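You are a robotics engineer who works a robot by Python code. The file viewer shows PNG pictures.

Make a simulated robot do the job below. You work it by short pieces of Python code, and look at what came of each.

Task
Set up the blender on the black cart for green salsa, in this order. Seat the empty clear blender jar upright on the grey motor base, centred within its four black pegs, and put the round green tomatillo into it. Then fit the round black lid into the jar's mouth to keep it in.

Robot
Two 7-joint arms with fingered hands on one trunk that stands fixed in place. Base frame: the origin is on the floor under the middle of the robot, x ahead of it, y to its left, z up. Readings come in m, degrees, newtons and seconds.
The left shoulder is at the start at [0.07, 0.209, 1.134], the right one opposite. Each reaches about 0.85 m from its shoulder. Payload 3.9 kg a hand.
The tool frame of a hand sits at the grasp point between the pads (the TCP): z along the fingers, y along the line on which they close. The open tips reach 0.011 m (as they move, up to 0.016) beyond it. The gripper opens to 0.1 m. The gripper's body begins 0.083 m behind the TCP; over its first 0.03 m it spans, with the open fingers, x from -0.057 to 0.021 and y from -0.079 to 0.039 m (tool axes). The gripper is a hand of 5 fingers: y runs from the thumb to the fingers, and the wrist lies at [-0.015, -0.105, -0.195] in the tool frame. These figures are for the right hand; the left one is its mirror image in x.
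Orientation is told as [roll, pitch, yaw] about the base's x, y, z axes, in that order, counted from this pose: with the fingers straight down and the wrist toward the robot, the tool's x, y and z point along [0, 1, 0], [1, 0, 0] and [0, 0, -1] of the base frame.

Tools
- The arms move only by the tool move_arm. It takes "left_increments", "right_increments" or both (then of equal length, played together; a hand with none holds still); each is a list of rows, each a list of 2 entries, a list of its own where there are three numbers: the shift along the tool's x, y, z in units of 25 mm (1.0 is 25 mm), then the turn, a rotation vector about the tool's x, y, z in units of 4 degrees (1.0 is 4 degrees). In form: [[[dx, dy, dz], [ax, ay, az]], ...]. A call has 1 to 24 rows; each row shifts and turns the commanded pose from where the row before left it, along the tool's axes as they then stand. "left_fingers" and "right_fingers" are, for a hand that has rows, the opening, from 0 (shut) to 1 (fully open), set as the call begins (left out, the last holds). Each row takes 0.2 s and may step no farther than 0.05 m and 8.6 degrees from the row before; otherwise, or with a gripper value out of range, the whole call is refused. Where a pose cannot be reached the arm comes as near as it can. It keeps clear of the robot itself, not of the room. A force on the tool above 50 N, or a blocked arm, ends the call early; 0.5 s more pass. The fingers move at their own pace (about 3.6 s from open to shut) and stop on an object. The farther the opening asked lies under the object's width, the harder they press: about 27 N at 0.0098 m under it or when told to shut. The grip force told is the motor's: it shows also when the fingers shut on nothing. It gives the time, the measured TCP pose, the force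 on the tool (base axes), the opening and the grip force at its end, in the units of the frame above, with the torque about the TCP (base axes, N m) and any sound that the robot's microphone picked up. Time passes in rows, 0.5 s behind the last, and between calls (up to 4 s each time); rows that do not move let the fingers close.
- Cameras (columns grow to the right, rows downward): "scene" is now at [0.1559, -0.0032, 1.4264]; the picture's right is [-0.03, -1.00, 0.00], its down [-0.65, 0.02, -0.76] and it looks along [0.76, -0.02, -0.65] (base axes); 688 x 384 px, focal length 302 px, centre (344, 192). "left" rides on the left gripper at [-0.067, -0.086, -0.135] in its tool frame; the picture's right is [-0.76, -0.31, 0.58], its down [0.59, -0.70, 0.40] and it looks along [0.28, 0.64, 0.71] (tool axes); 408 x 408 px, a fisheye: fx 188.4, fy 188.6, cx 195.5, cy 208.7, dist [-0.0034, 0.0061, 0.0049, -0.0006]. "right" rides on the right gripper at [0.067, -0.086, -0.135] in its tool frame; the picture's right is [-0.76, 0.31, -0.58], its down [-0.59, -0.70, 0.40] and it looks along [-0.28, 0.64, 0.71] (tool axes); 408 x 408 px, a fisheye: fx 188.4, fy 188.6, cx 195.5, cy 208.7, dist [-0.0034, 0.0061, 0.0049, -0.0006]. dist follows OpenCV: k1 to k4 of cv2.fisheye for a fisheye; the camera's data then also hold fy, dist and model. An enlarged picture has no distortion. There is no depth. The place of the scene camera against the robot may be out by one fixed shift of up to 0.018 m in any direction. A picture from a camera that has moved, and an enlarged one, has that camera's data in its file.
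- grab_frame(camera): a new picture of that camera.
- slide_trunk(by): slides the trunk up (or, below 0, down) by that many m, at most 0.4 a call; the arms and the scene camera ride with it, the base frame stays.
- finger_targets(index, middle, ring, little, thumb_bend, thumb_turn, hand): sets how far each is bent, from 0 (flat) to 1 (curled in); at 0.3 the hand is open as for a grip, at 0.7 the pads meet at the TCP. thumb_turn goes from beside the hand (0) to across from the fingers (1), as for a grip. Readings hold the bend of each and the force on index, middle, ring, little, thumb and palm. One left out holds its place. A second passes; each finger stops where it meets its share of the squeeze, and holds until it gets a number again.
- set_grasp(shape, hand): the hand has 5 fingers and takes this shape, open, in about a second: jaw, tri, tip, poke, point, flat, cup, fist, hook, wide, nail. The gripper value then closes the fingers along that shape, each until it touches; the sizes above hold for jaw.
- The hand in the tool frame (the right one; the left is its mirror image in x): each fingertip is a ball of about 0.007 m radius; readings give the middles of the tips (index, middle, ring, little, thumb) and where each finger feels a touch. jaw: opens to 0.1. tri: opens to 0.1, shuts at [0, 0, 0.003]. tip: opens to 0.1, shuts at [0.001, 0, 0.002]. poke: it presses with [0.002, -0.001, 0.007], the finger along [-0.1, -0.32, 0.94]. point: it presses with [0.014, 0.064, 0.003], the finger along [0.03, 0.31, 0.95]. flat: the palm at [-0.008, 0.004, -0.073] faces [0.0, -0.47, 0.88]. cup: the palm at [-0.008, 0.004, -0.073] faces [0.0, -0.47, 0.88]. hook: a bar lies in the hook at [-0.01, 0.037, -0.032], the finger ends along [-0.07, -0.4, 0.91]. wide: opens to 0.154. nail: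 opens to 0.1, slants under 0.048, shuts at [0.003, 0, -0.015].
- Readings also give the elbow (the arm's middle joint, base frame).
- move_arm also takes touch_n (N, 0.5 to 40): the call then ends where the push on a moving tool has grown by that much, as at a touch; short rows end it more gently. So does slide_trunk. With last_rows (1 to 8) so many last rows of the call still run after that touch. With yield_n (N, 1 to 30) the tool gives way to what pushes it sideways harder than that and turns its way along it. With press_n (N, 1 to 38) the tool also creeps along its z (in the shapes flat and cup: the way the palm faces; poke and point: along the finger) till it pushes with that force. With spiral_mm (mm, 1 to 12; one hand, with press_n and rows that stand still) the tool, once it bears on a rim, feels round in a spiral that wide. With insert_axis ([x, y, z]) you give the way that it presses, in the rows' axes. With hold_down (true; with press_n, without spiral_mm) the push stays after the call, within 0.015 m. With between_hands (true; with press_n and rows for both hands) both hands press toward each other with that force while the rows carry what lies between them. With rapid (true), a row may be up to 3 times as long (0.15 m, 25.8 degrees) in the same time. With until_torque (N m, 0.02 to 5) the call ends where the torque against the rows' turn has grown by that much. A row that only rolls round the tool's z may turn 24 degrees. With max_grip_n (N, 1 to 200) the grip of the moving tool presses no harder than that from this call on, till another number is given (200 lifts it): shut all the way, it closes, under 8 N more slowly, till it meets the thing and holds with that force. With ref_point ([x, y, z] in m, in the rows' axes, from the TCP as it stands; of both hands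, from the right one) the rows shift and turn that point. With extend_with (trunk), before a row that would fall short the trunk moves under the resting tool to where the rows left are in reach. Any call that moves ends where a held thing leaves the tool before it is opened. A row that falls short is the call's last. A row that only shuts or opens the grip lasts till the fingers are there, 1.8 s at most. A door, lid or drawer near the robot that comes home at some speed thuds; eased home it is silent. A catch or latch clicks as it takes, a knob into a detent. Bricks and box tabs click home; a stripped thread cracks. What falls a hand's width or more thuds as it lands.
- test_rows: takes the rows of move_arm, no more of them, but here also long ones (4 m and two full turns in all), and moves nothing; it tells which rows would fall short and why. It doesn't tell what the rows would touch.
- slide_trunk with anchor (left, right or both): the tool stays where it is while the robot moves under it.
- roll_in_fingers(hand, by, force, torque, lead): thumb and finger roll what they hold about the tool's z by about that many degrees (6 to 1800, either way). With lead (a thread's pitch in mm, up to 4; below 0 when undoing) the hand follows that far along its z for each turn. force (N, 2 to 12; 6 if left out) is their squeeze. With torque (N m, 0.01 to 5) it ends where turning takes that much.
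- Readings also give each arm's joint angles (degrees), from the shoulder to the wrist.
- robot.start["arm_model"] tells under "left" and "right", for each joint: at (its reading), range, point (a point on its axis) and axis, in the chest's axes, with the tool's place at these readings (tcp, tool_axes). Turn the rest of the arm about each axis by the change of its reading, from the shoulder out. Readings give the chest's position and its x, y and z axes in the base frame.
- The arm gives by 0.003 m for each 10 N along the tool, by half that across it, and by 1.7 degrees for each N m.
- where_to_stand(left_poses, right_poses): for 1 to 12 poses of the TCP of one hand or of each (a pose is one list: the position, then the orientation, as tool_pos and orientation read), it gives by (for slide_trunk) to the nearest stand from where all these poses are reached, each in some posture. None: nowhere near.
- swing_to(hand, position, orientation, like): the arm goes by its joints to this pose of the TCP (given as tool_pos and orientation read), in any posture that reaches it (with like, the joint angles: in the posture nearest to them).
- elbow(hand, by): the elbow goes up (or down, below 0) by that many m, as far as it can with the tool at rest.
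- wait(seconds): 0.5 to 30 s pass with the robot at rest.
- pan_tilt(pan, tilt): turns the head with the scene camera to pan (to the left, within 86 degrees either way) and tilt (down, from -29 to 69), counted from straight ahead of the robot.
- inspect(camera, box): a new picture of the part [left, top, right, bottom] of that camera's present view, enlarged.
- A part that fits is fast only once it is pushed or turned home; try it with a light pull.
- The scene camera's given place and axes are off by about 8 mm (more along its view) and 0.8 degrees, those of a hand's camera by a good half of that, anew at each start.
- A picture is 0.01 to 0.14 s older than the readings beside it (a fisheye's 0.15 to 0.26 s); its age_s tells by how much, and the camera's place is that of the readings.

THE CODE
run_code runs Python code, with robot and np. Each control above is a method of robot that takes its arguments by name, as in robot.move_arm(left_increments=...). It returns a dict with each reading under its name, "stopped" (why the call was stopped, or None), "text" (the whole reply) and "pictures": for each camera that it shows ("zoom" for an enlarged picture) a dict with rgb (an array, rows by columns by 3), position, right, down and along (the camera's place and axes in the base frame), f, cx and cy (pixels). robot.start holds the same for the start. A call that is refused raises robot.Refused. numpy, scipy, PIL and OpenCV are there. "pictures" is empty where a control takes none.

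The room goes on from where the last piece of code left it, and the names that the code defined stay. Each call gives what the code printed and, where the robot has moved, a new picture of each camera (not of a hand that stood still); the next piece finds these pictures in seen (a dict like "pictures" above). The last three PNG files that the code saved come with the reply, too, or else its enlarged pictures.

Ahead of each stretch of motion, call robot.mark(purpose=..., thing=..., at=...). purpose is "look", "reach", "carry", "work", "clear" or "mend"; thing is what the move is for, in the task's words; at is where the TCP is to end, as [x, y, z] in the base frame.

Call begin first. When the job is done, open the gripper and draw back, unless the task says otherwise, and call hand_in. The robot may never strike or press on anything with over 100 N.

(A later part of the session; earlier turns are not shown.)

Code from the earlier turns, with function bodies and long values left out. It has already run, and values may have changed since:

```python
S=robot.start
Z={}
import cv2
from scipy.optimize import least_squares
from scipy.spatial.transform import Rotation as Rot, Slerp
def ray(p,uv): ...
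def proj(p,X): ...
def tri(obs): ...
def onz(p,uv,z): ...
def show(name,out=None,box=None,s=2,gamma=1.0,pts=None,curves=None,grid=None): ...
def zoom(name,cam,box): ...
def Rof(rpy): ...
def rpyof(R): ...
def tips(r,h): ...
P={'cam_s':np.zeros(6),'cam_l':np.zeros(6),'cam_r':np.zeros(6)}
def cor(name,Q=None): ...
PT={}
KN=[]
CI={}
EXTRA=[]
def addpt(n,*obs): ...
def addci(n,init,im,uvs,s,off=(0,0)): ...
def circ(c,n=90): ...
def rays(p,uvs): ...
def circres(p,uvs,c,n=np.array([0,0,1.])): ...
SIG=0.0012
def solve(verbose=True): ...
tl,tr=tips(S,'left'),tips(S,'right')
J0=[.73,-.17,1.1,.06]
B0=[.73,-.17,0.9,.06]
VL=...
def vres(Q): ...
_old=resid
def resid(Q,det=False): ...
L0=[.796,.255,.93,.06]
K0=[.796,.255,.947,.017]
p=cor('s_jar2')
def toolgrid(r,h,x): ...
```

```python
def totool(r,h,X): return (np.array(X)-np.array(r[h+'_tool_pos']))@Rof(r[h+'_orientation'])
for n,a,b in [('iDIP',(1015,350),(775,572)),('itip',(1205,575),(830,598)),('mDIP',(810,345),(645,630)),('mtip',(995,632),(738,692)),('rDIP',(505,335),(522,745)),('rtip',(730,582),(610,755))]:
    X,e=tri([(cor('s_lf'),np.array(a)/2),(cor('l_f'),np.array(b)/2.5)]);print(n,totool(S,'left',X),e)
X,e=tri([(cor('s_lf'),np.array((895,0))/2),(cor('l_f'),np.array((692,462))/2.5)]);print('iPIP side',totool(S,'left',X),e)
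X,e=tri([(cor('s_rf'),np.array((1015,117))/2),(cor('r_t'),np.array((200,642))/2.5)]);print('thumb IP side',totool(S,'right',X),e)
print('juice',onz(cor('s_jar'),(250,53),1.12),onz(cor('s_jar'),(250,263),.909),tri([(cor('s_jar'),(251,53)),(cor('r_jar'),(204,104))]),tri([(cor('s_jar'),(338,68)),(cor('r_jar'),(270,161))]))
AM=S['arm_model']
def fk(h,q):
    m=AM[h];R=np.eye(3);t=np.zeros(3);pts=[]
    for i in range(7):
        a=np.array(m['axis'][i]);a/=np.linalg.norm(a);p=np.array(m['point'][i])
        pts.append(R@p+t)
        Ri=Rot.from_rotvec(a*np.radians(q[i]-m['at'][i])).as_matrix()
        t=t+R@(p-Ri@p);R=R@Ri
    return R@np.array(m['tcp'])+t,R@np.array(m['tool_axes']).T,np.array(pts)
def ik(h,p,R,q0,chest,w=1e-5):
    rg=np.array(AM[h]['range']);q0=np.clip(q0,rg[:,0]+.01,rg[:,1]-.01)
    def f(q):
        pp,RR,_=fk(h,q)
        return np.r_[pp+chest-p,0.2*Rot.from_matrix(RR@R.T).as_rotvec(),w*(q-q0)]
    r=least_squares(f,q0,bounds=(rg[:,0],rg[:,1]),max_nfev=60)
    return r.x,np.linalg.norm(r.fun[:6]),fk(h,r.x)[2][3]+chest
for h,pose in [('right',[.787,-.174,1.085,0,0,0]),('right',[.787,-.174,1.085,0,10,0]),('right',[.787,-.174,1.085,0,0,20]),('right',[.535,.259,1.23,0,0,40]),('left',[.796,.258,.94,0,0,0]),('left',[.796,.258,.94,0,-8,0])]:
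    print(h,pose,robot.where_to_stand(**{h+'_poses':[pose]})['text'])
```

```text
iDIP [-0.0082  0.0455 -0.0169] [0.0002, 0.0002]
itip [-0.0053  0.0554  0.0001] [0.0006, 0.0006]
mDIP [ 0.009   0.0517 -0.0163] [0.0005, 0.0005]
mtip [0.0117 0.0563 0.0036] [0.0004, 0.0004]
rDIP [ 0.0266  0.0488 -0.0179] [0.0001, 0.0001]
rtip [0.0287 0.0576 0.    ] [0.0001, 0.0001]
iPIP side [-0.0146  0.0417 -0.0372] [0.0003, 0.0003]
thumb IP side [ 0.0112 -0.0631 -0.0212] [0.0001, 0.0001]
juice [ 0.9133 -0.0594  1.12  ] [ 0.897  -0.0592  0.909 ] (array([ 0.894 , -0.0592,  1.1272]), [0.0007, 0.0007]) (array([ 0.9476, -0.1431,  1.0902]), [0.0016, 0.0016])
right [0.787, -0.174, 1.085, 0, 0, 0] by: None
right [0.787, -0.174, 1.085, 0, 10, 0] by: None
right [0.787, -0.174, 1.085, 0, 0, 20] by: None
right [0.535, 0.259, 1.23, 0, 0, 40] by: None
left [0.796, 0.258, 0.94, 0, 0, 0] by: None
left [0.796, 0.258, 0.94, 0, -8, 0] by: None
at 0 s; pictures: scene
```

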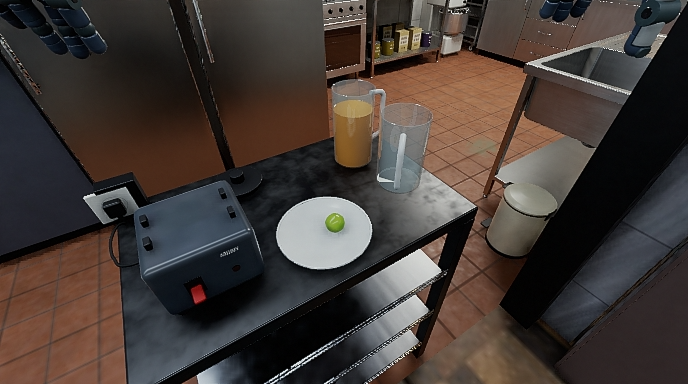

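```python
ch=np.array(S['chest position'])
rng=np.random.default_rng(0)
def ikall(h,pose,chest,n=10):
    rg=np.array(AM[h]['range']);out=[]
    for i in range(n):
        q0=np.array(AM[h]['at']) if i==0 else rng.uniform(rg[:,0],rg[:,1])
        q,e,el=ik(h,np.array(pose[:3]),Rof(pose[3:]),q0,chest)
        out.append((round(e,4),np.round(q),np.round(el,2)))
    return sorted(out,key=lambda a:a[0])
for h,pose in [('right',[.441,-.234,1.359,0,0,0])]+[('right',[.787,-.174,1.085,0,p,0]) for p in(-5,-10,-15,-20,-30)]+[('right',[.535,.259,1.23,0,p,45]) for p in(-5,-10,-15,-20,-30)]+[('left',[.796,.258,.94,0,p,0]) for p in(-10,-15,-20,-30)]+[('left',[.535,.259,1.27,0,p,0]) for p in(0,-10,-20)]:
    print(h,pose,robot.where_to_stand(**{h+'_poses':[pose]})['text'],ikall(h,pose,ch,4)[0])
```

```text
right [0.441, -0.234, 1.359, 0, 0, 0] by: 0.0 (np.float64(0.0), array([145.,  51.,  93.,  86.,  47., 139., 164.]), array([ 0.18, -0.42,  1.3 ]))
right [0.787, -0.174, 1.085, 0, -5, 0] by: None (np.float64(0.0), array([ 91.,  15., 127.,  38.,  23.,  86., 172.]), array([ 0.35, -0.26,  1.16]))
right [0.787, -0.174, 1.085, 0, -10, 0] by: 0.0 (np.float64(0.0), array([ 82.,  15., 141.,  49.,   8.,  87., 172.]), array([ 0.35, -0.27,  1.12]))
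right [0.787, -0.174, 1.085, 0, -15, 0] by: 0.0 (np.float64(0.0), array([ 126.,   18.,   38.,   58.,  101.,   39., -154.]), array([ 0.31, -0.28,  1.28]))
right [0.787, -0.174, 1.085, 0, -20, 0] by: 0.0 (np.float64(0.0133), array([ 74.,  18., 147.,  61.,   4.,  83., 172.]), array([ 0.35, -0.28,  1.08]))
right [0.787, -0.174, 1.085, 0, -30, 0] by: 0.0 (np.float64(0.0), array([  84.,   37.,  110.,   75.,   21.,   61., -150.]), array([ 0.32, -0.36,  1.12]))
right [0.535, 0.259, 1.23, 0, -5, 45] by: None (np.float64(0.0), array([117., -18., 110.,  40.,  59.,  91., 171.]), array([ 0.3 , -0.1 ,  1.26]))
right [0.535, 0.259, 1.23, 0, -10, 45] by: 0.0 (np.float64(0.0), array([105., -17., 126.,  52.,  34.,  96., 172.]), array([ 0.33, -0.1 ,  1.22]))
right [0.535, 0.259, 1.23, 0, -15, 45] by: 0.0 (np.float64(0.0), array([ 96., -17., 134.,  61.,  20.,  98., 172.]), array([ 0.34, -0.11,  1.18]))
right [0.535, 0.259, 1.23, 0, -20, 45] by: 0.0 (np.float64(0.0), array([ 90., -17., 138.,  68.,  11.,  98., 172.]), array([ 0.34, -0.11,  1.15]))
right [0.535, 0.259, 1.23, 0, -30, 45] by: 0.0 (np.float64(0.0), array([ 77., -19., 143.,  80.,  -1.,  94., 172.]), array([ 0.34, -0.1 ,  1.1 ]))
left [0.796, 0.258, 0.94, 0, -10, 0] by: 0.0 (np.float64(0.0), array([103.,  29.,  54.,  50., -71., -37.,  35.]), array([0.33, 0.33, 1.18]))
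left [0.796, 0.258, 0.94, 0, -15, 0] by: 0.0 (np.float64(0.0), array([105.,  32.,  52.,  57., -85., -30.,  46.]), array([0.32, 0.34, 1.18]))
left [0.796, 0.258, 0.94, 0, -20, 0] by: 0.0 (np.float64(0.0), array([ 104.,   36.,   55.,   62., -105.,  -27.,   60.]), array([0.32, 0.36, 1.18]))
left [0.796, 0.258, 0.94, 0, -30, 0] by: 0.0 (np.float64(0.0), array([  95.,   43.,   69.,   70., -142.,  -29.,   84.]), array([0.3 , 0.38, 1.14]))
left [0.535, 0.259, 1.27, 0, 0, 0] by: 0.0 (np.float64(0.0), array([ 149.,   54.,   68.,   88.,  -44., -105.,   64.]), array([0.18, 0.42, 1.29]))
left [0.535, 0.259, 1.27, 0, -10, 0] by: 0.0 (np.float64(0.0), array([151.,  60.,  68.,  98., -56., -95.,  65.]), array([0.16, 0.44, 1.27]))
left [0.535, 0.259, 1.27, 0, -20, 0] by: 0.0 (np.float64(0.0), array([153.,  67.,  67., 108., -68., -87.,  66.]), array([0.14, 0.46, 1.25]))
at 0 s; pictures: scene
```

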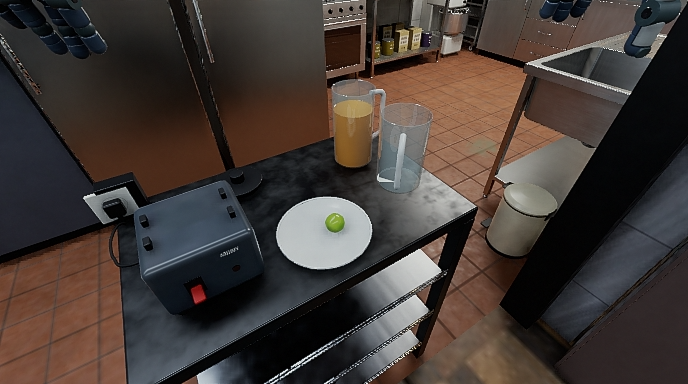

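```python
from scipy.interpolate import CubicSpline, PchipInterpolator
from scipy.spatial.transform import RotationSpline
LAST=S
def pose(h,r=None):
    r=r or LAST
    return np.array(r[h+'_tool_pos']),Rof(r[h+'_orientation'])
def path(wps,n,ease=True):
    ps=np.array([w[0] for w in wps],float);Rs=Rot.from_matrix([w[1] for w in wps])
    d=np.r_[0,np.cumsum([max(np.linalg.norm(ps[i+1]-ps[i]),0.25*(Rs[i].inv()*Rs[i+1]).magnitude(),1e-5) for i in range(len(ps)-1)])];d/=d[-1]
    u=np.arange(0,n+1)/n
    if ease: u=0.35*u+0.65*(3*u**2-2*u**3)
    u=np.clip(u,0,1)
    pp=PchipInterpolator(d,ps)(u);RR=Slerp(d,Rs)(u).as_matrix()
    return list(zip(pp,RR))
def rows(pl):
    o=[]
    for (p0,Ra),(p1,Rb) in zip(pl[:-1],pl[1:]):
        o.append([(Ra.T@(p1-p0)/0.025).tolist(),(Rot.from_matrix(Ra.T@Rb).as_rotvec(degrees=True)/4).tolist()])
    return o
def plan(h,wps,n,ease=True): return rows(path([pose(h)]+list(wps),n,ease))
STILL=[[0,0,0],[0,0,0]]
def rep(r,hs=('left','right')):
    global LAST
    LAST=r
    print('t',r['t'],'stopped',r['stopped'])
    keys=set(r.keys())
    for l in r['text'].split('\n'):
        if any(l.startswith(h) for h in hs) or not(l.startswith('left') or l.startswith('right') or l.startswith('t:') or l.startswith('chest axes')): print(l)
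    return r
def Rz(a): return Rot.from_euler('z',a,degrees=True).as_matrix()
p=cor('l_base');print('base corners',[onz(p,u,1.04) for u in [(131,111),(280,176),(173,355),(46,251)]])
p=cor('r_0');print('wall',[onz(p,np.array(u)/3,0) for u in [(510,835),(505,935),(520,1090)]])
LID=np.array([.796,.258,.947])
for rpy in [(0,-10,4),(0,-9,10),(-8,-8,20),(-12,-7,27),(-12,-6,27),(-16,-5,32),(-16,-4,32),(-20,-3,38)]:
    R=Rof(rpy);w=LID+R@np.array([.015,-.105,-.195]);c=LID+R@np.array([-.067,-.086,-.135])
    rw=plan('left',[(LID+[-.02,0,.10],R),(LID,R)],20)
    print(rpy,'wrist',w,np.linalg.norm(w-[.07,.208,1.133]).round(3),'cam',c,'tips dz',(R@np.array([[-.006,.0245,.005],[.011,.0245,.008],[0,-.0245,.007],[.028,.058,0]]).T)[2])
    print('   ',robot.test_rows(left_increments=rw)['text'])
```

```text
base corners [array([0.6504, 0.225 , 1.04  ]), array([0.5028, 0.1457, 1.04  ]), array([0.4244, 0.2971, 1.04  ]), array([0.572 , 0.3745, 1.04  ])]
wall [array([ 0.8818, -0.7935,  0.    ]), array([ 0.6007, -0.9011,  0.    ]), array([ 0.1763, -1.1317,  0.    ])]
(0, -10, 4) wrist [0.658  0.2634 1.1208] 0.591 cam [0.6928 0.1836 1.065 ] tips dz [-0.0007 -0.0036 -0.0111  0.0101]
    every row is in reach
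left fingertips at the last pose, as now bent (base frame): [[0.851, 0.257, 0.957], [0.853, 0.274, 0.954], [0.852, 0.291, 0.958], [0.842, 0.306, 0.977], [0.74, 0.255, 0.935]]
(0, -9, 10) wrist [0.6612 0.2495 1.1232] 0.593 cam [0.7032 0.1736 1.0669] tips dz [-0.0011 -0.0041 -0.0107  0.0091]
    every row is in reach
left fingertips at the last pose, as now bent (base frame): [[0.851, 0.263, 0.956], [0.851, 0.28, 0.952], [0.848, 0.297, 0.956], [0.838, 0.31, 0.976], [0.741, 0.249, 0.935]]
(-8, -8, 20) wrist [0.6589 0.2528 1.1215] 0.591 cam [0.7135 0.1774 1.0767] tips dz [-0.0007 -0.006  -0.0103  0.0042]
    every row is in reach
left fingertips at the last pose, as now bent (base frame): [[0.85, 0.272, 0.956], [0.847, 0.289, 0.95], [0.842, 0.305, 0.952], [0.828, 0.319, 0.97], [0.743, 0.239, 0.937]]
(-12, -7, 27) wrist [0.6577 0.2495 1.1204] 0.589 cam [0.7211 0.1778 1.0814] tips dz [-0.0006 -0.0071 -0.0098  0.0013]
    every row is in reach
left fingertips at the last pose, as now bent (base frame): [[0.848, 0.279, 0.956], [0.843, 0.294, 0.948], [0.836, 0.31, 0.949], [0.821, 0.324, 0.966], [0.746, 0.233, 0.938]]
(-12, -6, 27) wrist [0.6604 0.2509 1.1226] 0.592 cam [0.7232 0.1789 1.0832] tips dz [-0.0011 -0.0075 -0.0094  0.0003]
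    every row is in reach
left fingertips at the last pose, as now bent (base frame): [[0.848, 0.278, 0.954], [0.843, 0.294, 0.947], [0.836, 0.31, 0.948], [0.822, 0.324, 0.964], [0.746, 0.232, 0.938]]
(-16, -5, 32) wrist [0.6576 0.2519 1.1205] 0.589 cam [0.7268 0.1827 1.0872] tips dz [-0.001  -0.0085 -0.0088 -0.0026]
    every row is in reach
left fingertips at the last pose, as now bent (base frame): [[0.846, 0.283, 0.954], [0.84, 0.298, 0.946], [0.832, 0.313, 0.945], [0.816, 0.327, 0.961], [0.748, 0.228, 0.94]]
(-16, -4, 32) wrist [0.6602 0.2535 1.1225] 0.592 cam [0.7289 0.184  1.0889] tips dz [-0.0014 -0.009  -0.0084 -0.0037]
    every row is in reach
left fingertips at the last pose, as now bent (base frame): [[0.846, 0.284, 0.953], [0.84, 0.298, 0.945], [0.832, 0.313, 0.944], [0.816, 0.327, 0.96], [0.748, 0.228, 0.941]]
(-20, -3, 38) wrist [0.6563 0.2514 1.1194] 0.588 cam [0.7325 0.1871 1.0921] tips dz [-0.0014 -0.01   -0.0079 -0.0065]
    every row is in reach
left fingertips at the last pose, as now bent (base frame): [[0.843, 0.288, 0.952], [0.836, 0.302, 0.943], [0.827, 0.316, 0.941], [0.809, 0.329, 0.955], [0.752, 0.223, 0.942]]
at 0 s; pictures: scene
```

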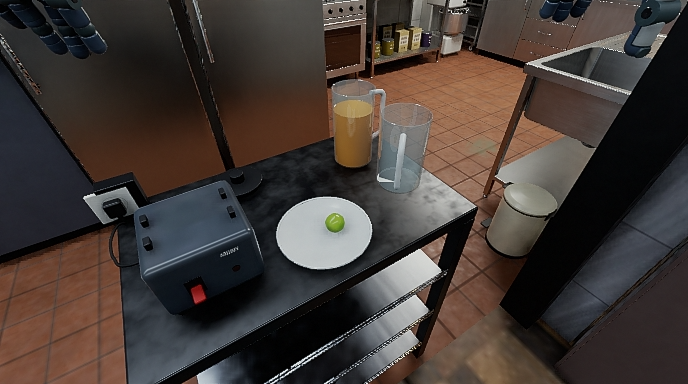

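```python
RL=Rof((-12,-6,27))
hov=LID+np.array([-.006,0,.07])
robot.mark(purpose='reach',thing='round black lid',at=LID.tolist())
rep(robot.set_grasp(shape='tri',hand='left'),())
rw=plan('left',[(np.array([.68,.245,1.17]),Rof((-9,-5,20))),(hov,RL)],22)
print(robot.test_rows(left_increments=rw)['text'])
r=rep(robot.move_arm(left_increments=rw,left_fingers=0.6),('left',))
```

```text
t 0.9 stopped None
trunk travel left (down, up): [-0.775, 0.065]
chest position: [0.0003, -0.0011, 1.1332]
head pan, tilt: [-1.7, 40.9]
every row is in reach
left fingertips at the last pose, as now bent (base frame): [[0.843, 0.277, 1.025], [0.838, 0.292, 1.018], [0.76, 0.278, 1.045], [0.755, 0.29, 1.051], [0.74, 0.233, 1.009]]
t 5.8 stopped None
left_tool_pos: [0.7914, 0.2601, 1.0169]
left_orientation: [-12.0, -5.9, 26.8]
left_wrist_force: [-0.5, 1.1, 0.2]
left_wrist_torque: [-0.04, -0.03, -0.02]
left_grip_width: 0.0606
left_finger_force: 0.1
left_shape: tri
left_bend: [0.45, 0.46, 0.94, 0.96, 0.46, 1.0]
left_finger forces: [0.0, 0.0, 0.1, 0.1, 0.0, 0.0]
left_fingertips: [[-0.0079, 0.0373, 0.0039], [0.0086, 0.0376, 0.0032], [0.0243, -0.0163, -0.0417], [0.0329, -0.0167, -0.0493], [-0.0003, -0.0375, 0.0031]]
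left_joint angles: [106.0, 30.0, 67.5, 51.0, -81.5, -60.1, 74.4]
left_elbow: [0.3249, 0.3271, 1.1918]
left joints allow a turn about the tool's z of: [60.0, -30.0]
trunk travel left (down, up): [-0.775, 0.065]
chest position: [-0.0011, -0.0008, 1.1336]
head pan, tilt: [-1.7, 40.9]
at 6 s; pictures: scene, left
```

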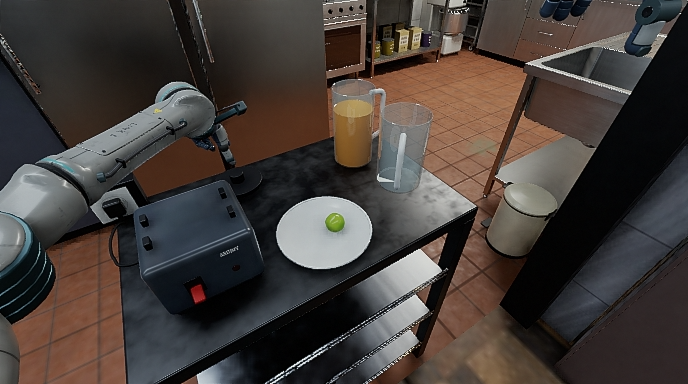

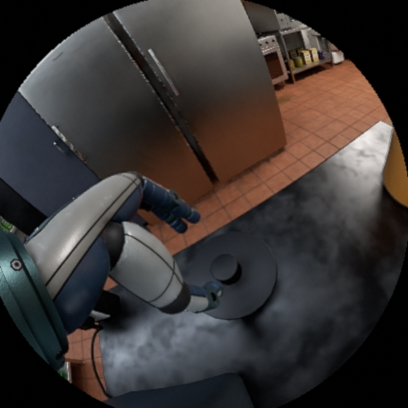

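```python
H1=LAST
zoom('l_lid1','left',[165,195,295,325]); show(cor('l_lid1'),'v1',s=2.5,gamma=0.5,pts=tips(H1,'left'),curves=[circ(P['lid0']),circ(P['kn0c'],30)])
zoom('s_arm1','scene',[0,70,300,260]); 
pp=fk('left',H1['left_joint angles'])[2]+np.array(H1['chest position'])
print(pp)
ax=[pp[3]+(pp[5]-pp[3])*t for t in np.linspace(0,1,11)]
show(cor('s_arm1'),'v2',s=2,gamma=0.6,pts=tips(H1,'left'),curves=[ax])
Z['r_1']=robot.grab_frame(camera='right')['pictures']['right']
zoom('r_arm1','right',[40,50,125,145]); show(cor('r_arm1'),'v3',s=2.5,gamma=0.6,pts=tips(H1,'left'),curves=[ax])
```

```text
[[0.0689 0.1387 1.1336]
 [0.0689 0.2079 1.1336]
 [0.1409 0.2512 1.1543]
 [0.3251 0.3282 1.1952]
 [0.4365 0.3217 1.2013]
 [0.6543 0.2513 1.1928]
 [0.6917 0.26   1.1535]]
at 6 s; pictures: v1.png, v2.png, v3.png
```

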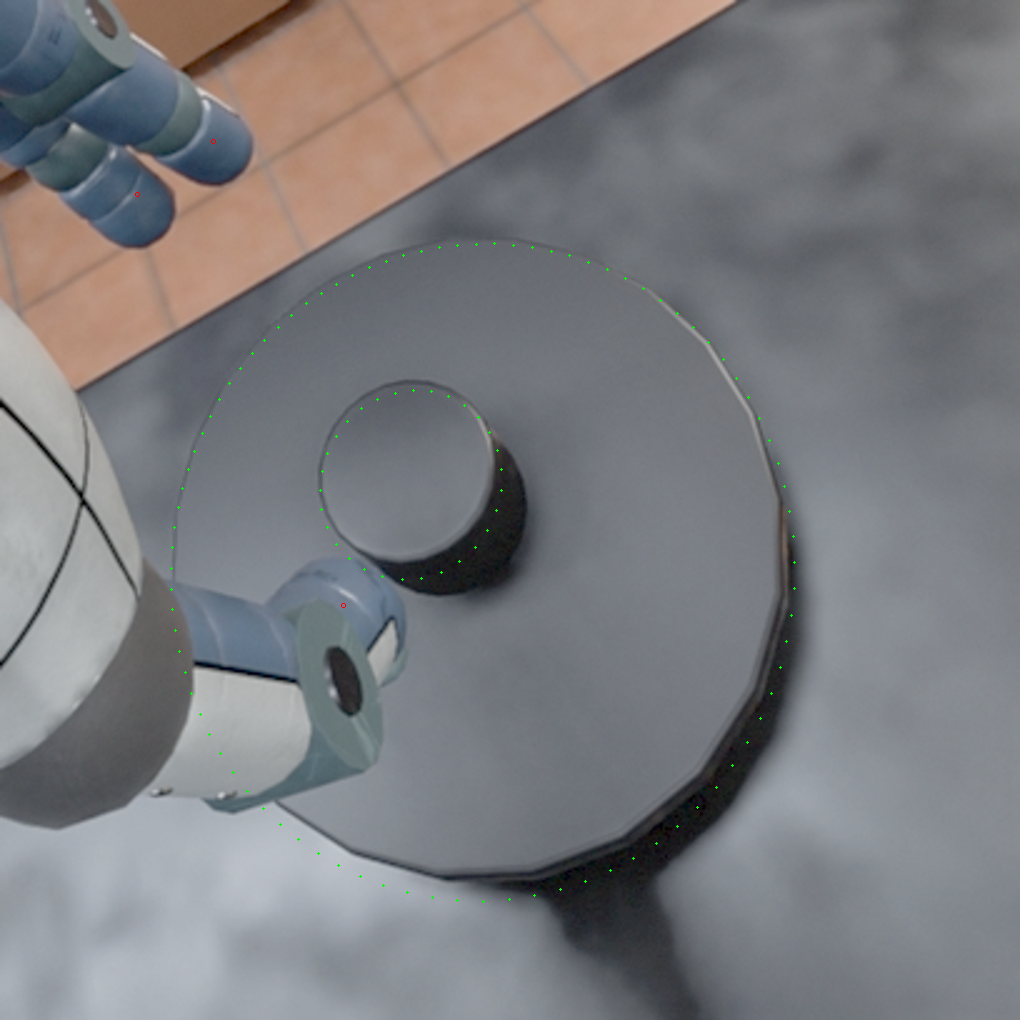

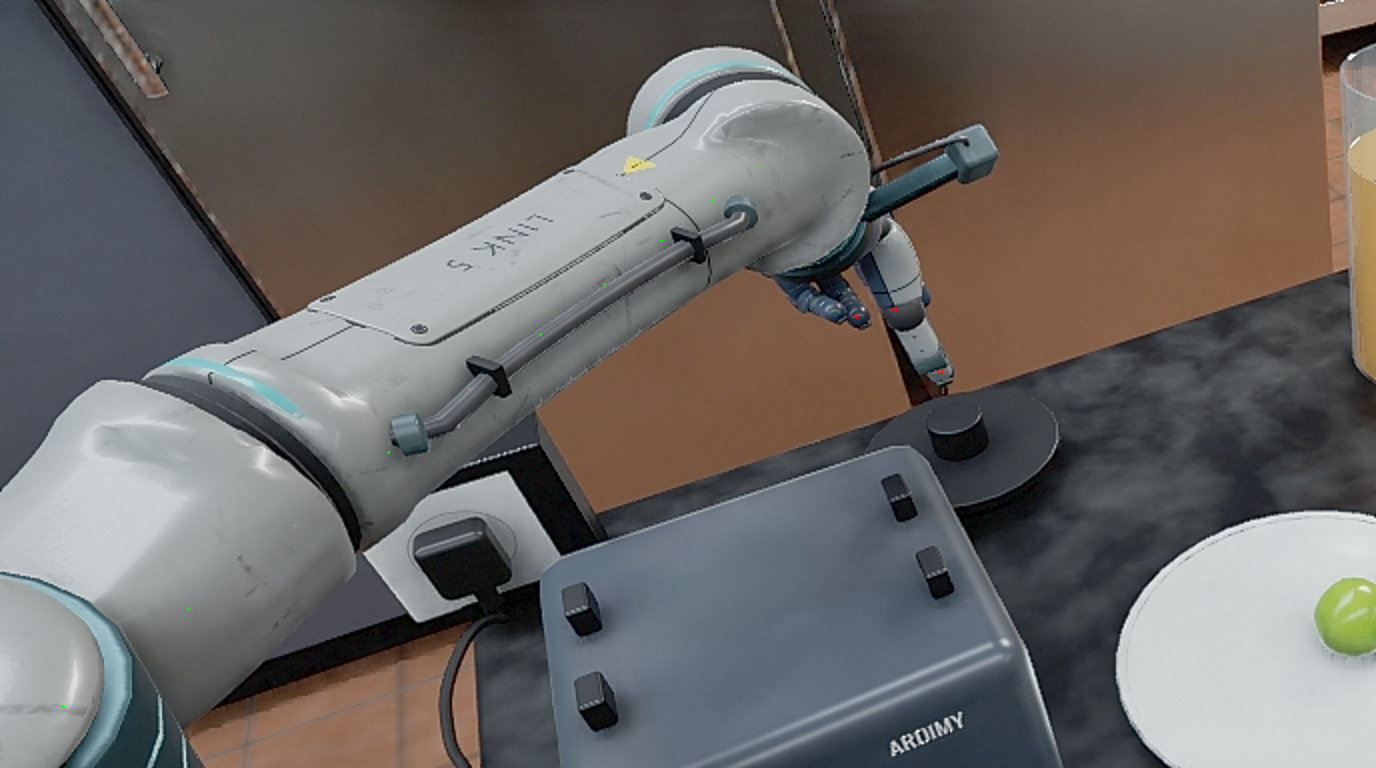

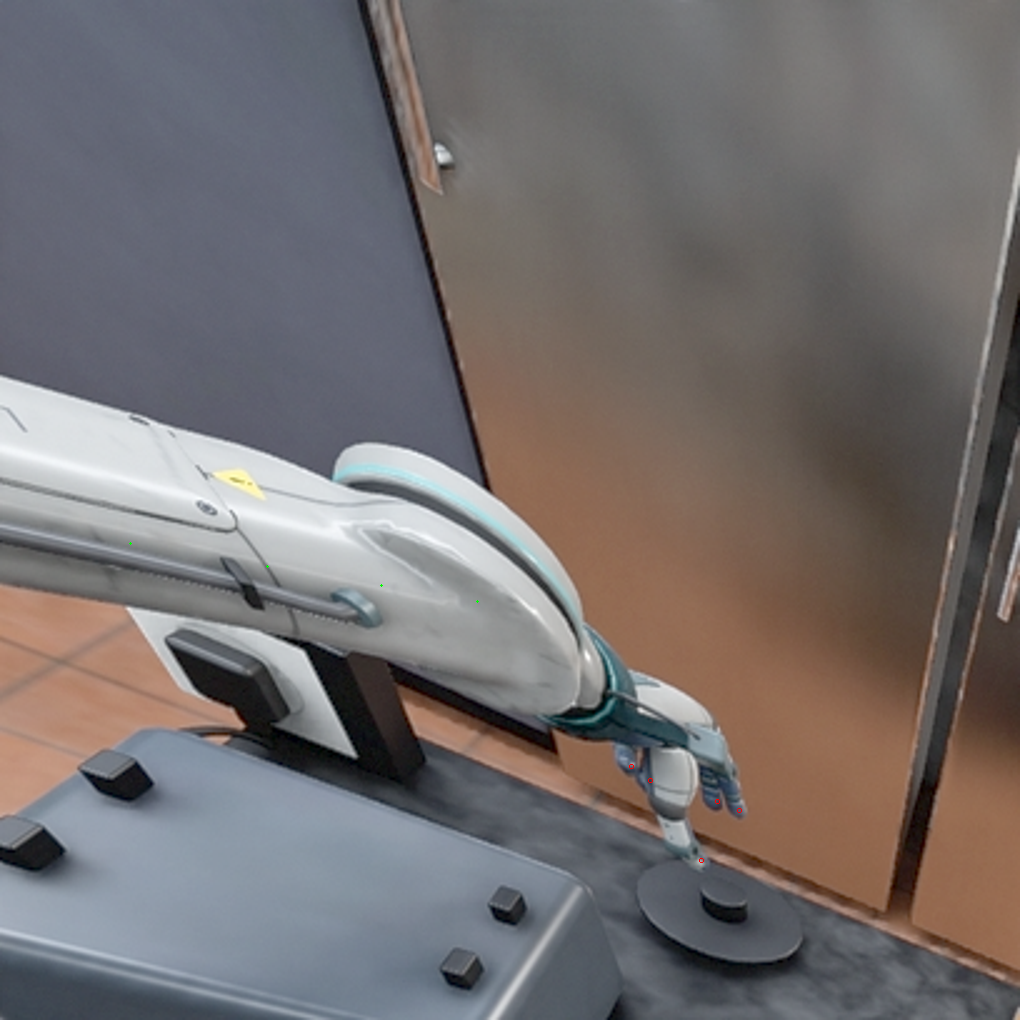

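```python
def pkey(name):
    p=Z[name];return 'n_'+name[0]+'_'.join('%.4f'%v for v in p['position'])
def cor(name,Q=None):
    Q=Q or P
    p=Z[name]; e=Q['cam_'+name[0]]+Q.get(pkey(name),0)
    if 'M' not in p:
        M=np.stack([p['right'],p['down'],p['along']],1);U,_,Vt=np.linalg.svd(M);p['M']=U@Vt
    M=p['M'];M2=M@cv2.Rodrigues(e[3:])[0]
    q=dict(p);q['position']=p['position']+M@e[:3];q['right'],q['down'],q['along']=M2.T
    return q
def noisy(*names):
    for n in names: P.setdefault(pkey(n),np.zeros(6))
_old2=resid
def resid(Q,det=False):
    out=_old2(Q,True)
    for k in Q:
        if k.startswith('n_'): out[k]=Q[k]/(np.array([.0007]*3+[.0015]*3))
    return out if det else np.concatenate(list(out.values()))
addci('lid0',L0,'l_lid1',[(175,520),(205,415),(300,300),(400,252),(490,239),(580,257),(648,289),(709,343),(753,415),(781,505),(783,595),(756,690),(700,773),(623,837),(532,870),(440,873),(352,848)],2.5)
addci('kn0c',K0,'l_lid1',[(319,475),(345,410),(410,380),(470,402),(497,465),(478,525),(440,555),(395,563),(345,538)],2.5)
t1=tips(H1,'left')
for im,uv,X,s in [('l_lid1',(208,142),t1[0],2.5),('l_lid1',(131,203),t1[1],2.5),('l_f',(830,598),tl[0],2.5),('l_f',(738,692),tl[1],2.5),('r_f',(162,520),tr[0],2.5),('r_f',(246,601),tr[1],2.5),('r_arm1',(735,805),t1[0],2.5),('r_arm1',(713,799),t1[1],2.5),('s_arm1',(941,373),t1[4],2)]:
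    KN.append((im,np.array(uv)/s,X,0.0015))
noisy('l_lid1','l_lid','r_jar','s_jar','s_arm1','r_arm1')
solve()
```

```text
cam_s [-0.0029  0.0054 -0.0061  0.0032  0.007   0.0242] +- [0.0014 0.0012 0.0014 0.002  0.0021 0.0025] res 
cam_l [ 0.0007 -0.0064  0.0022 -0.0043 -0.0075  0.0046] +- [0.0009 0.0009 0.0016 0.0021 0.0022 0.0025] res 
cam_r [ 0.0011  0.0009 -0.0085  0.0153 -0.0005 -0.0016] +- [0.0012 0.001  0.0018 0.0023 0.0021 0.0021] res 
pegA [0.5968 0.215  1.0557] +- [0.0015 0.0011 0.0018] res 0.6
pegB [0.5442 0.1861 1.0556] +- [0.0014 0.001  0.0019] res 0.4
pegC [0.5312 0.3338 1.0557] +- [0.0015 0.0014 0.0019] res 0.3
pegD [0.4786 0.305  1.0557] +- [0.0013 0.0013 0.0019] res 0.1
tom [0.6229 0.0022 0.9242] +- [0.002  0.0009 0.0027] res 0.8
knob [0.8009 0.2593 0.9445] +- [0.0014 0.0011 0.0018] res 0.7
k1 [ 3.8097 -0.3667  0.8203] +- [0.0616 0.0093 0.012 ] res 0.4
k3 [ 3.69   -0.1472  0.8203] +- [0.059  0.0071 0.012 ] res 0.4
f1 [ 3.994  -0.5336  0.0091] +- [0.0237 0.0078 0.006 ] res 0.6
f2 [ 4.5464 -1.5352  0.0099] +- [0.0313 0.0129 0.006 ] res 0.1
f3 [ 1.6797 -1.0505  0.0099] +- [0.0086 0.0065 0.0059] res 0.2
clock [ 4.0121 -0.6401  1.4476] +- [0.0943 0.0175 0.0068] res 0.1
corner [ 0.6739 -0.3499  0.9064] +- [0.0025 0.0016 0.0029] res 0.7
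h_top [ 0.7336 -0.1587  1.0792] +- [0.0026 0.0009 0.0023] res 0.5
rim0 [ 0.7909 -0.1748  1.1025  0.0591] +- [0.0024 0.0009 0.002  0.0003] res 0.8
bot0 [ 0.7912 -0.1747  0.9068  0.0581] +- [0.0024 0.0009 0.0028 0.0008] res 1.1
lid0 [0.8009 0.2593 0.9211 0.0633] +- [0.0014 0.0011 0.0018 0.0003] res 2.4
kn0c [0.801  0.2594 0.9446 0.0178] +- [0.0014 0.0011 0.0017 0.0002] res 0.8
knb0 [0.8009 0.2593 0.9211 0.0172] +- [0.0014 0.0011 0.0018 0.0008] res 0.6
n_l0.7184_0.1812_1.1526 [ 0.0002 -0.     -0.0002  0.      0.0006 -0.0004] +- [0.0006 0.0006 0.0007 0.0015 0.0015 0.0015] res 0.4
n_l0.2954_0.1372_1.4885 [-0.0001 -0.0002  0.0002 -0.0003 -0.001   0.0007] +- [0.0006 0.0006 0.0007 0.0014 0.0015 0.0015] res 0.7
n_r0.3559_-0.1685_1.4943 [ 0.     -0.     -0.0002  0.001  -0.0003  0.    ] +- [0.0007 0.0007 0.0007 0.0015 0.0013 0.0014] res 0.7
n_s0.1559_-0.0032_1.4264 [ 0.      0.0001  0.     -0.0003  0.0004  0.0002] +- [0.0007 0.0007 0.0007 0.0014 0.0013 0.0015] res 0.2
n_s0.1559_-0.0031_1.4256 [-0.0001 -0.0001 -0.      0.0004 -0.0002  0.0001] +- [0.0007 0.0007 0.0007 0.0014 0.0013 0.0015] res 0.2
n_r0.3559_-0.1683_1.4944 [ 0.      0.0001  0.0001 -0.0004  0.0002 -0.0001] +- [0.0007 0.0007 0.0007 0.0014 0.0014 0.0014] res 0.3
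{'ps': 2.4, 'pl': 2.1, 'pr': 2.5, 'kn0': 0.4, 'kn1': 0.3, 'kn2': 0.4, 'kn3': 0.2, 'kn4': 0.1, 'kn5': 0.6, 'kn6': 0.2, 'kn7': 0.3, 'kn8': 0.5, 'kn9': 0.1, 'kn10': 0.7, 'kn11': 0.3, 'kn12': 0.7, 'kn13': 0.7, 'kn14': 0.4, 'kn15': 0.3, 'ex0': 0.2, 'ex1': 0.1, 'ex2': 0.6, 'ex3': 3.1, 'ex4': 0.2}
at 6 s; pictures: none, as the robot has not moved
```

```python
LID=np.array([.8008,.2596,.939])
RL=Rof((-11,-7,26))
rw=plan('left',[(LID+[0,0,.025],RL),(LID,RL)],10,ease=False)
t=robot.test_rows(left_increments=rw)['text'];print(t)
if t.startswith('every row'):
    robot.mark(purpose='reach',thing='round black lid',at=LID.tolist())
    r=rep(robot.move_arm(left_increments=rw,left_fingers=0.5,touch_n=3),('left',))
    zoom('l_lid2','left',[120,170,280,330]); show(cor('l_lid2'),'v1',s=2.5,gamma=0.5,pts=tips(r,'left'),curves=[circ(P['lid0']),circ(P['kn0c'],30)])
    zoom('s_arm2','scene',[150,110,290,210]); show(cor('s_arm2'),'v2',s=2,gamma=0.5)
```

```text
every row is in reach
left fingertips at the last pose, as now bent (base frame): [[0.837, 0.267, 0.942], [0.83, 0.283, 0.939], [0.767, 0.277, 0.973], [0.763, 0.287, 0.979], [0.767, 0.242, 0.932]]
t 9.3 stopped None
left_tool_pos: [0.8009, 0.2575, 0.9397]
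left_orientation: [-10.9, -7.0, 26.0]
left_wrist_force: [0.3, 0.0, -0.4]
left_wrist_torque: [-0.01, 0.0, 0.0]
left_grip_width: 0.0518
left_finger_force: 0.0
left_shape: tri
left_bend: [0.5, 0.5, 0.94, 0.96, 0.5, 1.0]
left_finger forces: [0.0, 0.1, 0.1, 0.1, 0.1, 0.1]
left_fingertips: [[-0.0081, 0.0316, 0.0042], [0.0098, 0.0317, 0.0038], [0.0243, -0.0163, -0.0417], [0.0327, -0.0149, -0.0488], [0.0003, -0.0328, 0.0034]]
left_joint angles: [98.8, 28.0, 65.2, 48.5, -88.5, -51.1, 75.7]
left_elbow: [0.3353, 0.3219, 1.1605]
left joints allow a turn about the tool's z of: [50.0, -30.0]
trunk travel left (down, up): [-0.775, 0.065]
chest position: [0.0002, -0.0003, 1.1341]
head pan, tilt: [-1.7, 40.9]
at 9 s; pictures: scene, left, v1.png, v2.png
```

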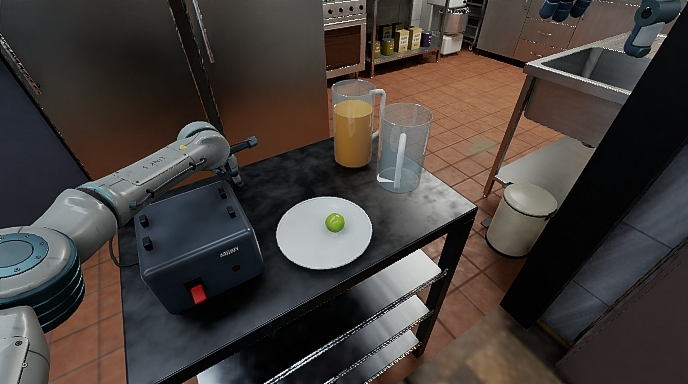

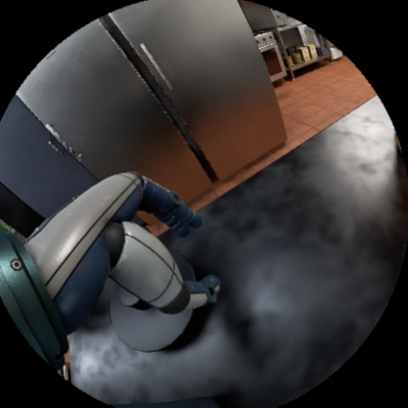

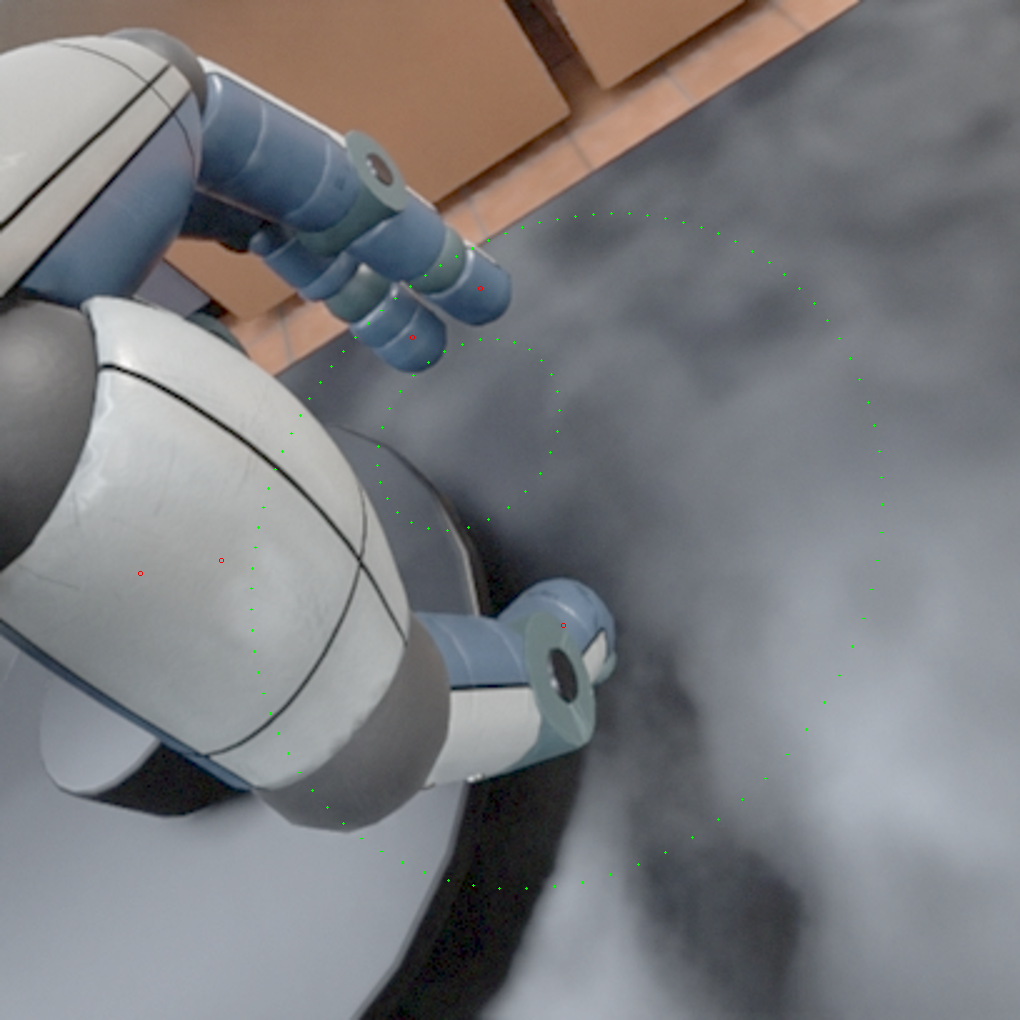

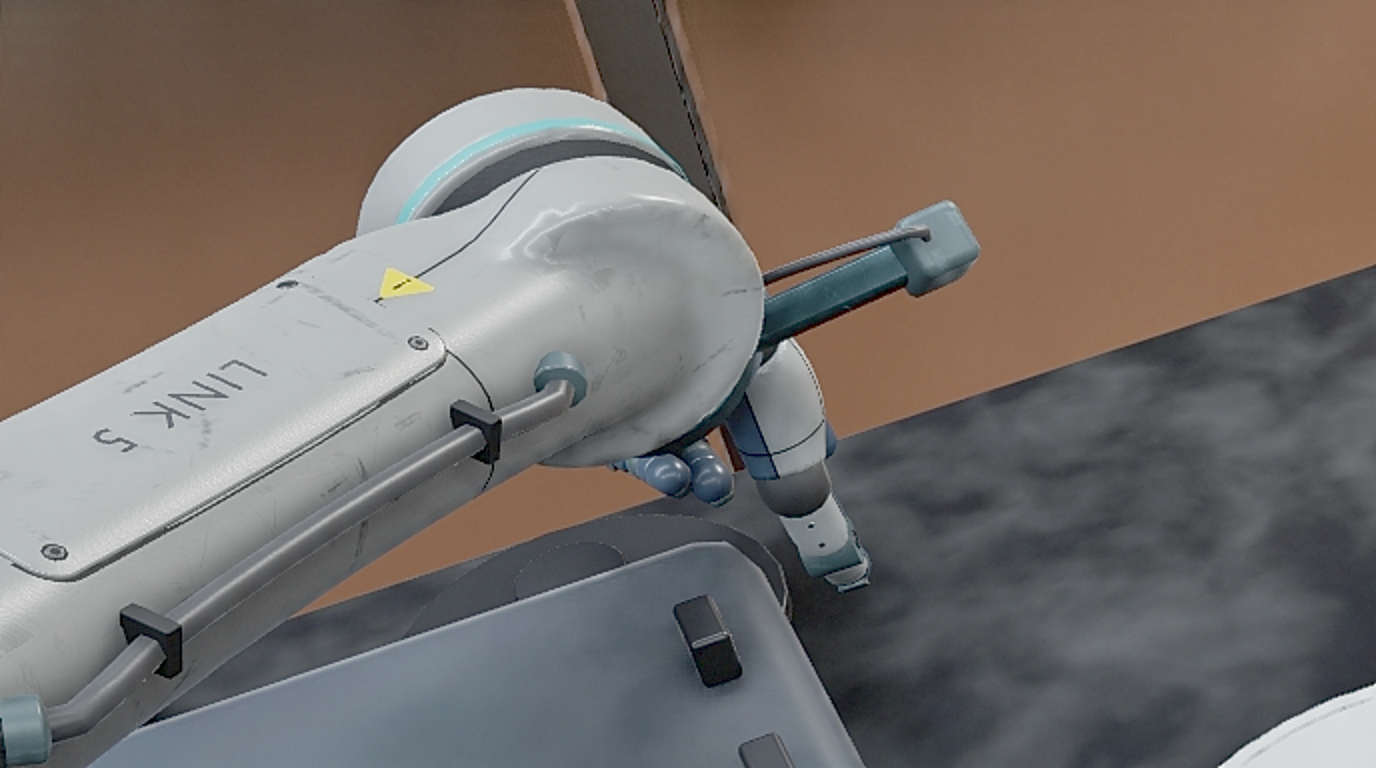

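```python
H2=LAST
zoom('l_lid3','left',[95,235,225,365]); show(cor('l_lid3'),'v1',s=2.5,gamma=0.5)
zoom('r_lid3','right',[25,90,90,150]); show(cor('r_lid3'),'v2',s=2.5,gamma=0.5)
Z['s_3']=robot.grab_frame(camera='scene')['pictures']['scene']
show(cor('s_3'),'v3',s=2.2,gamma=0.7,pts=[P[k] for k in('pegA','pegB','pegC','pegD','tom','corner')],curves=[circ(P['rim0'],30),circ(P['bot0'],30)])
```

```text
at 9 s; pictures: v1.png, v2.png, v3.png
```

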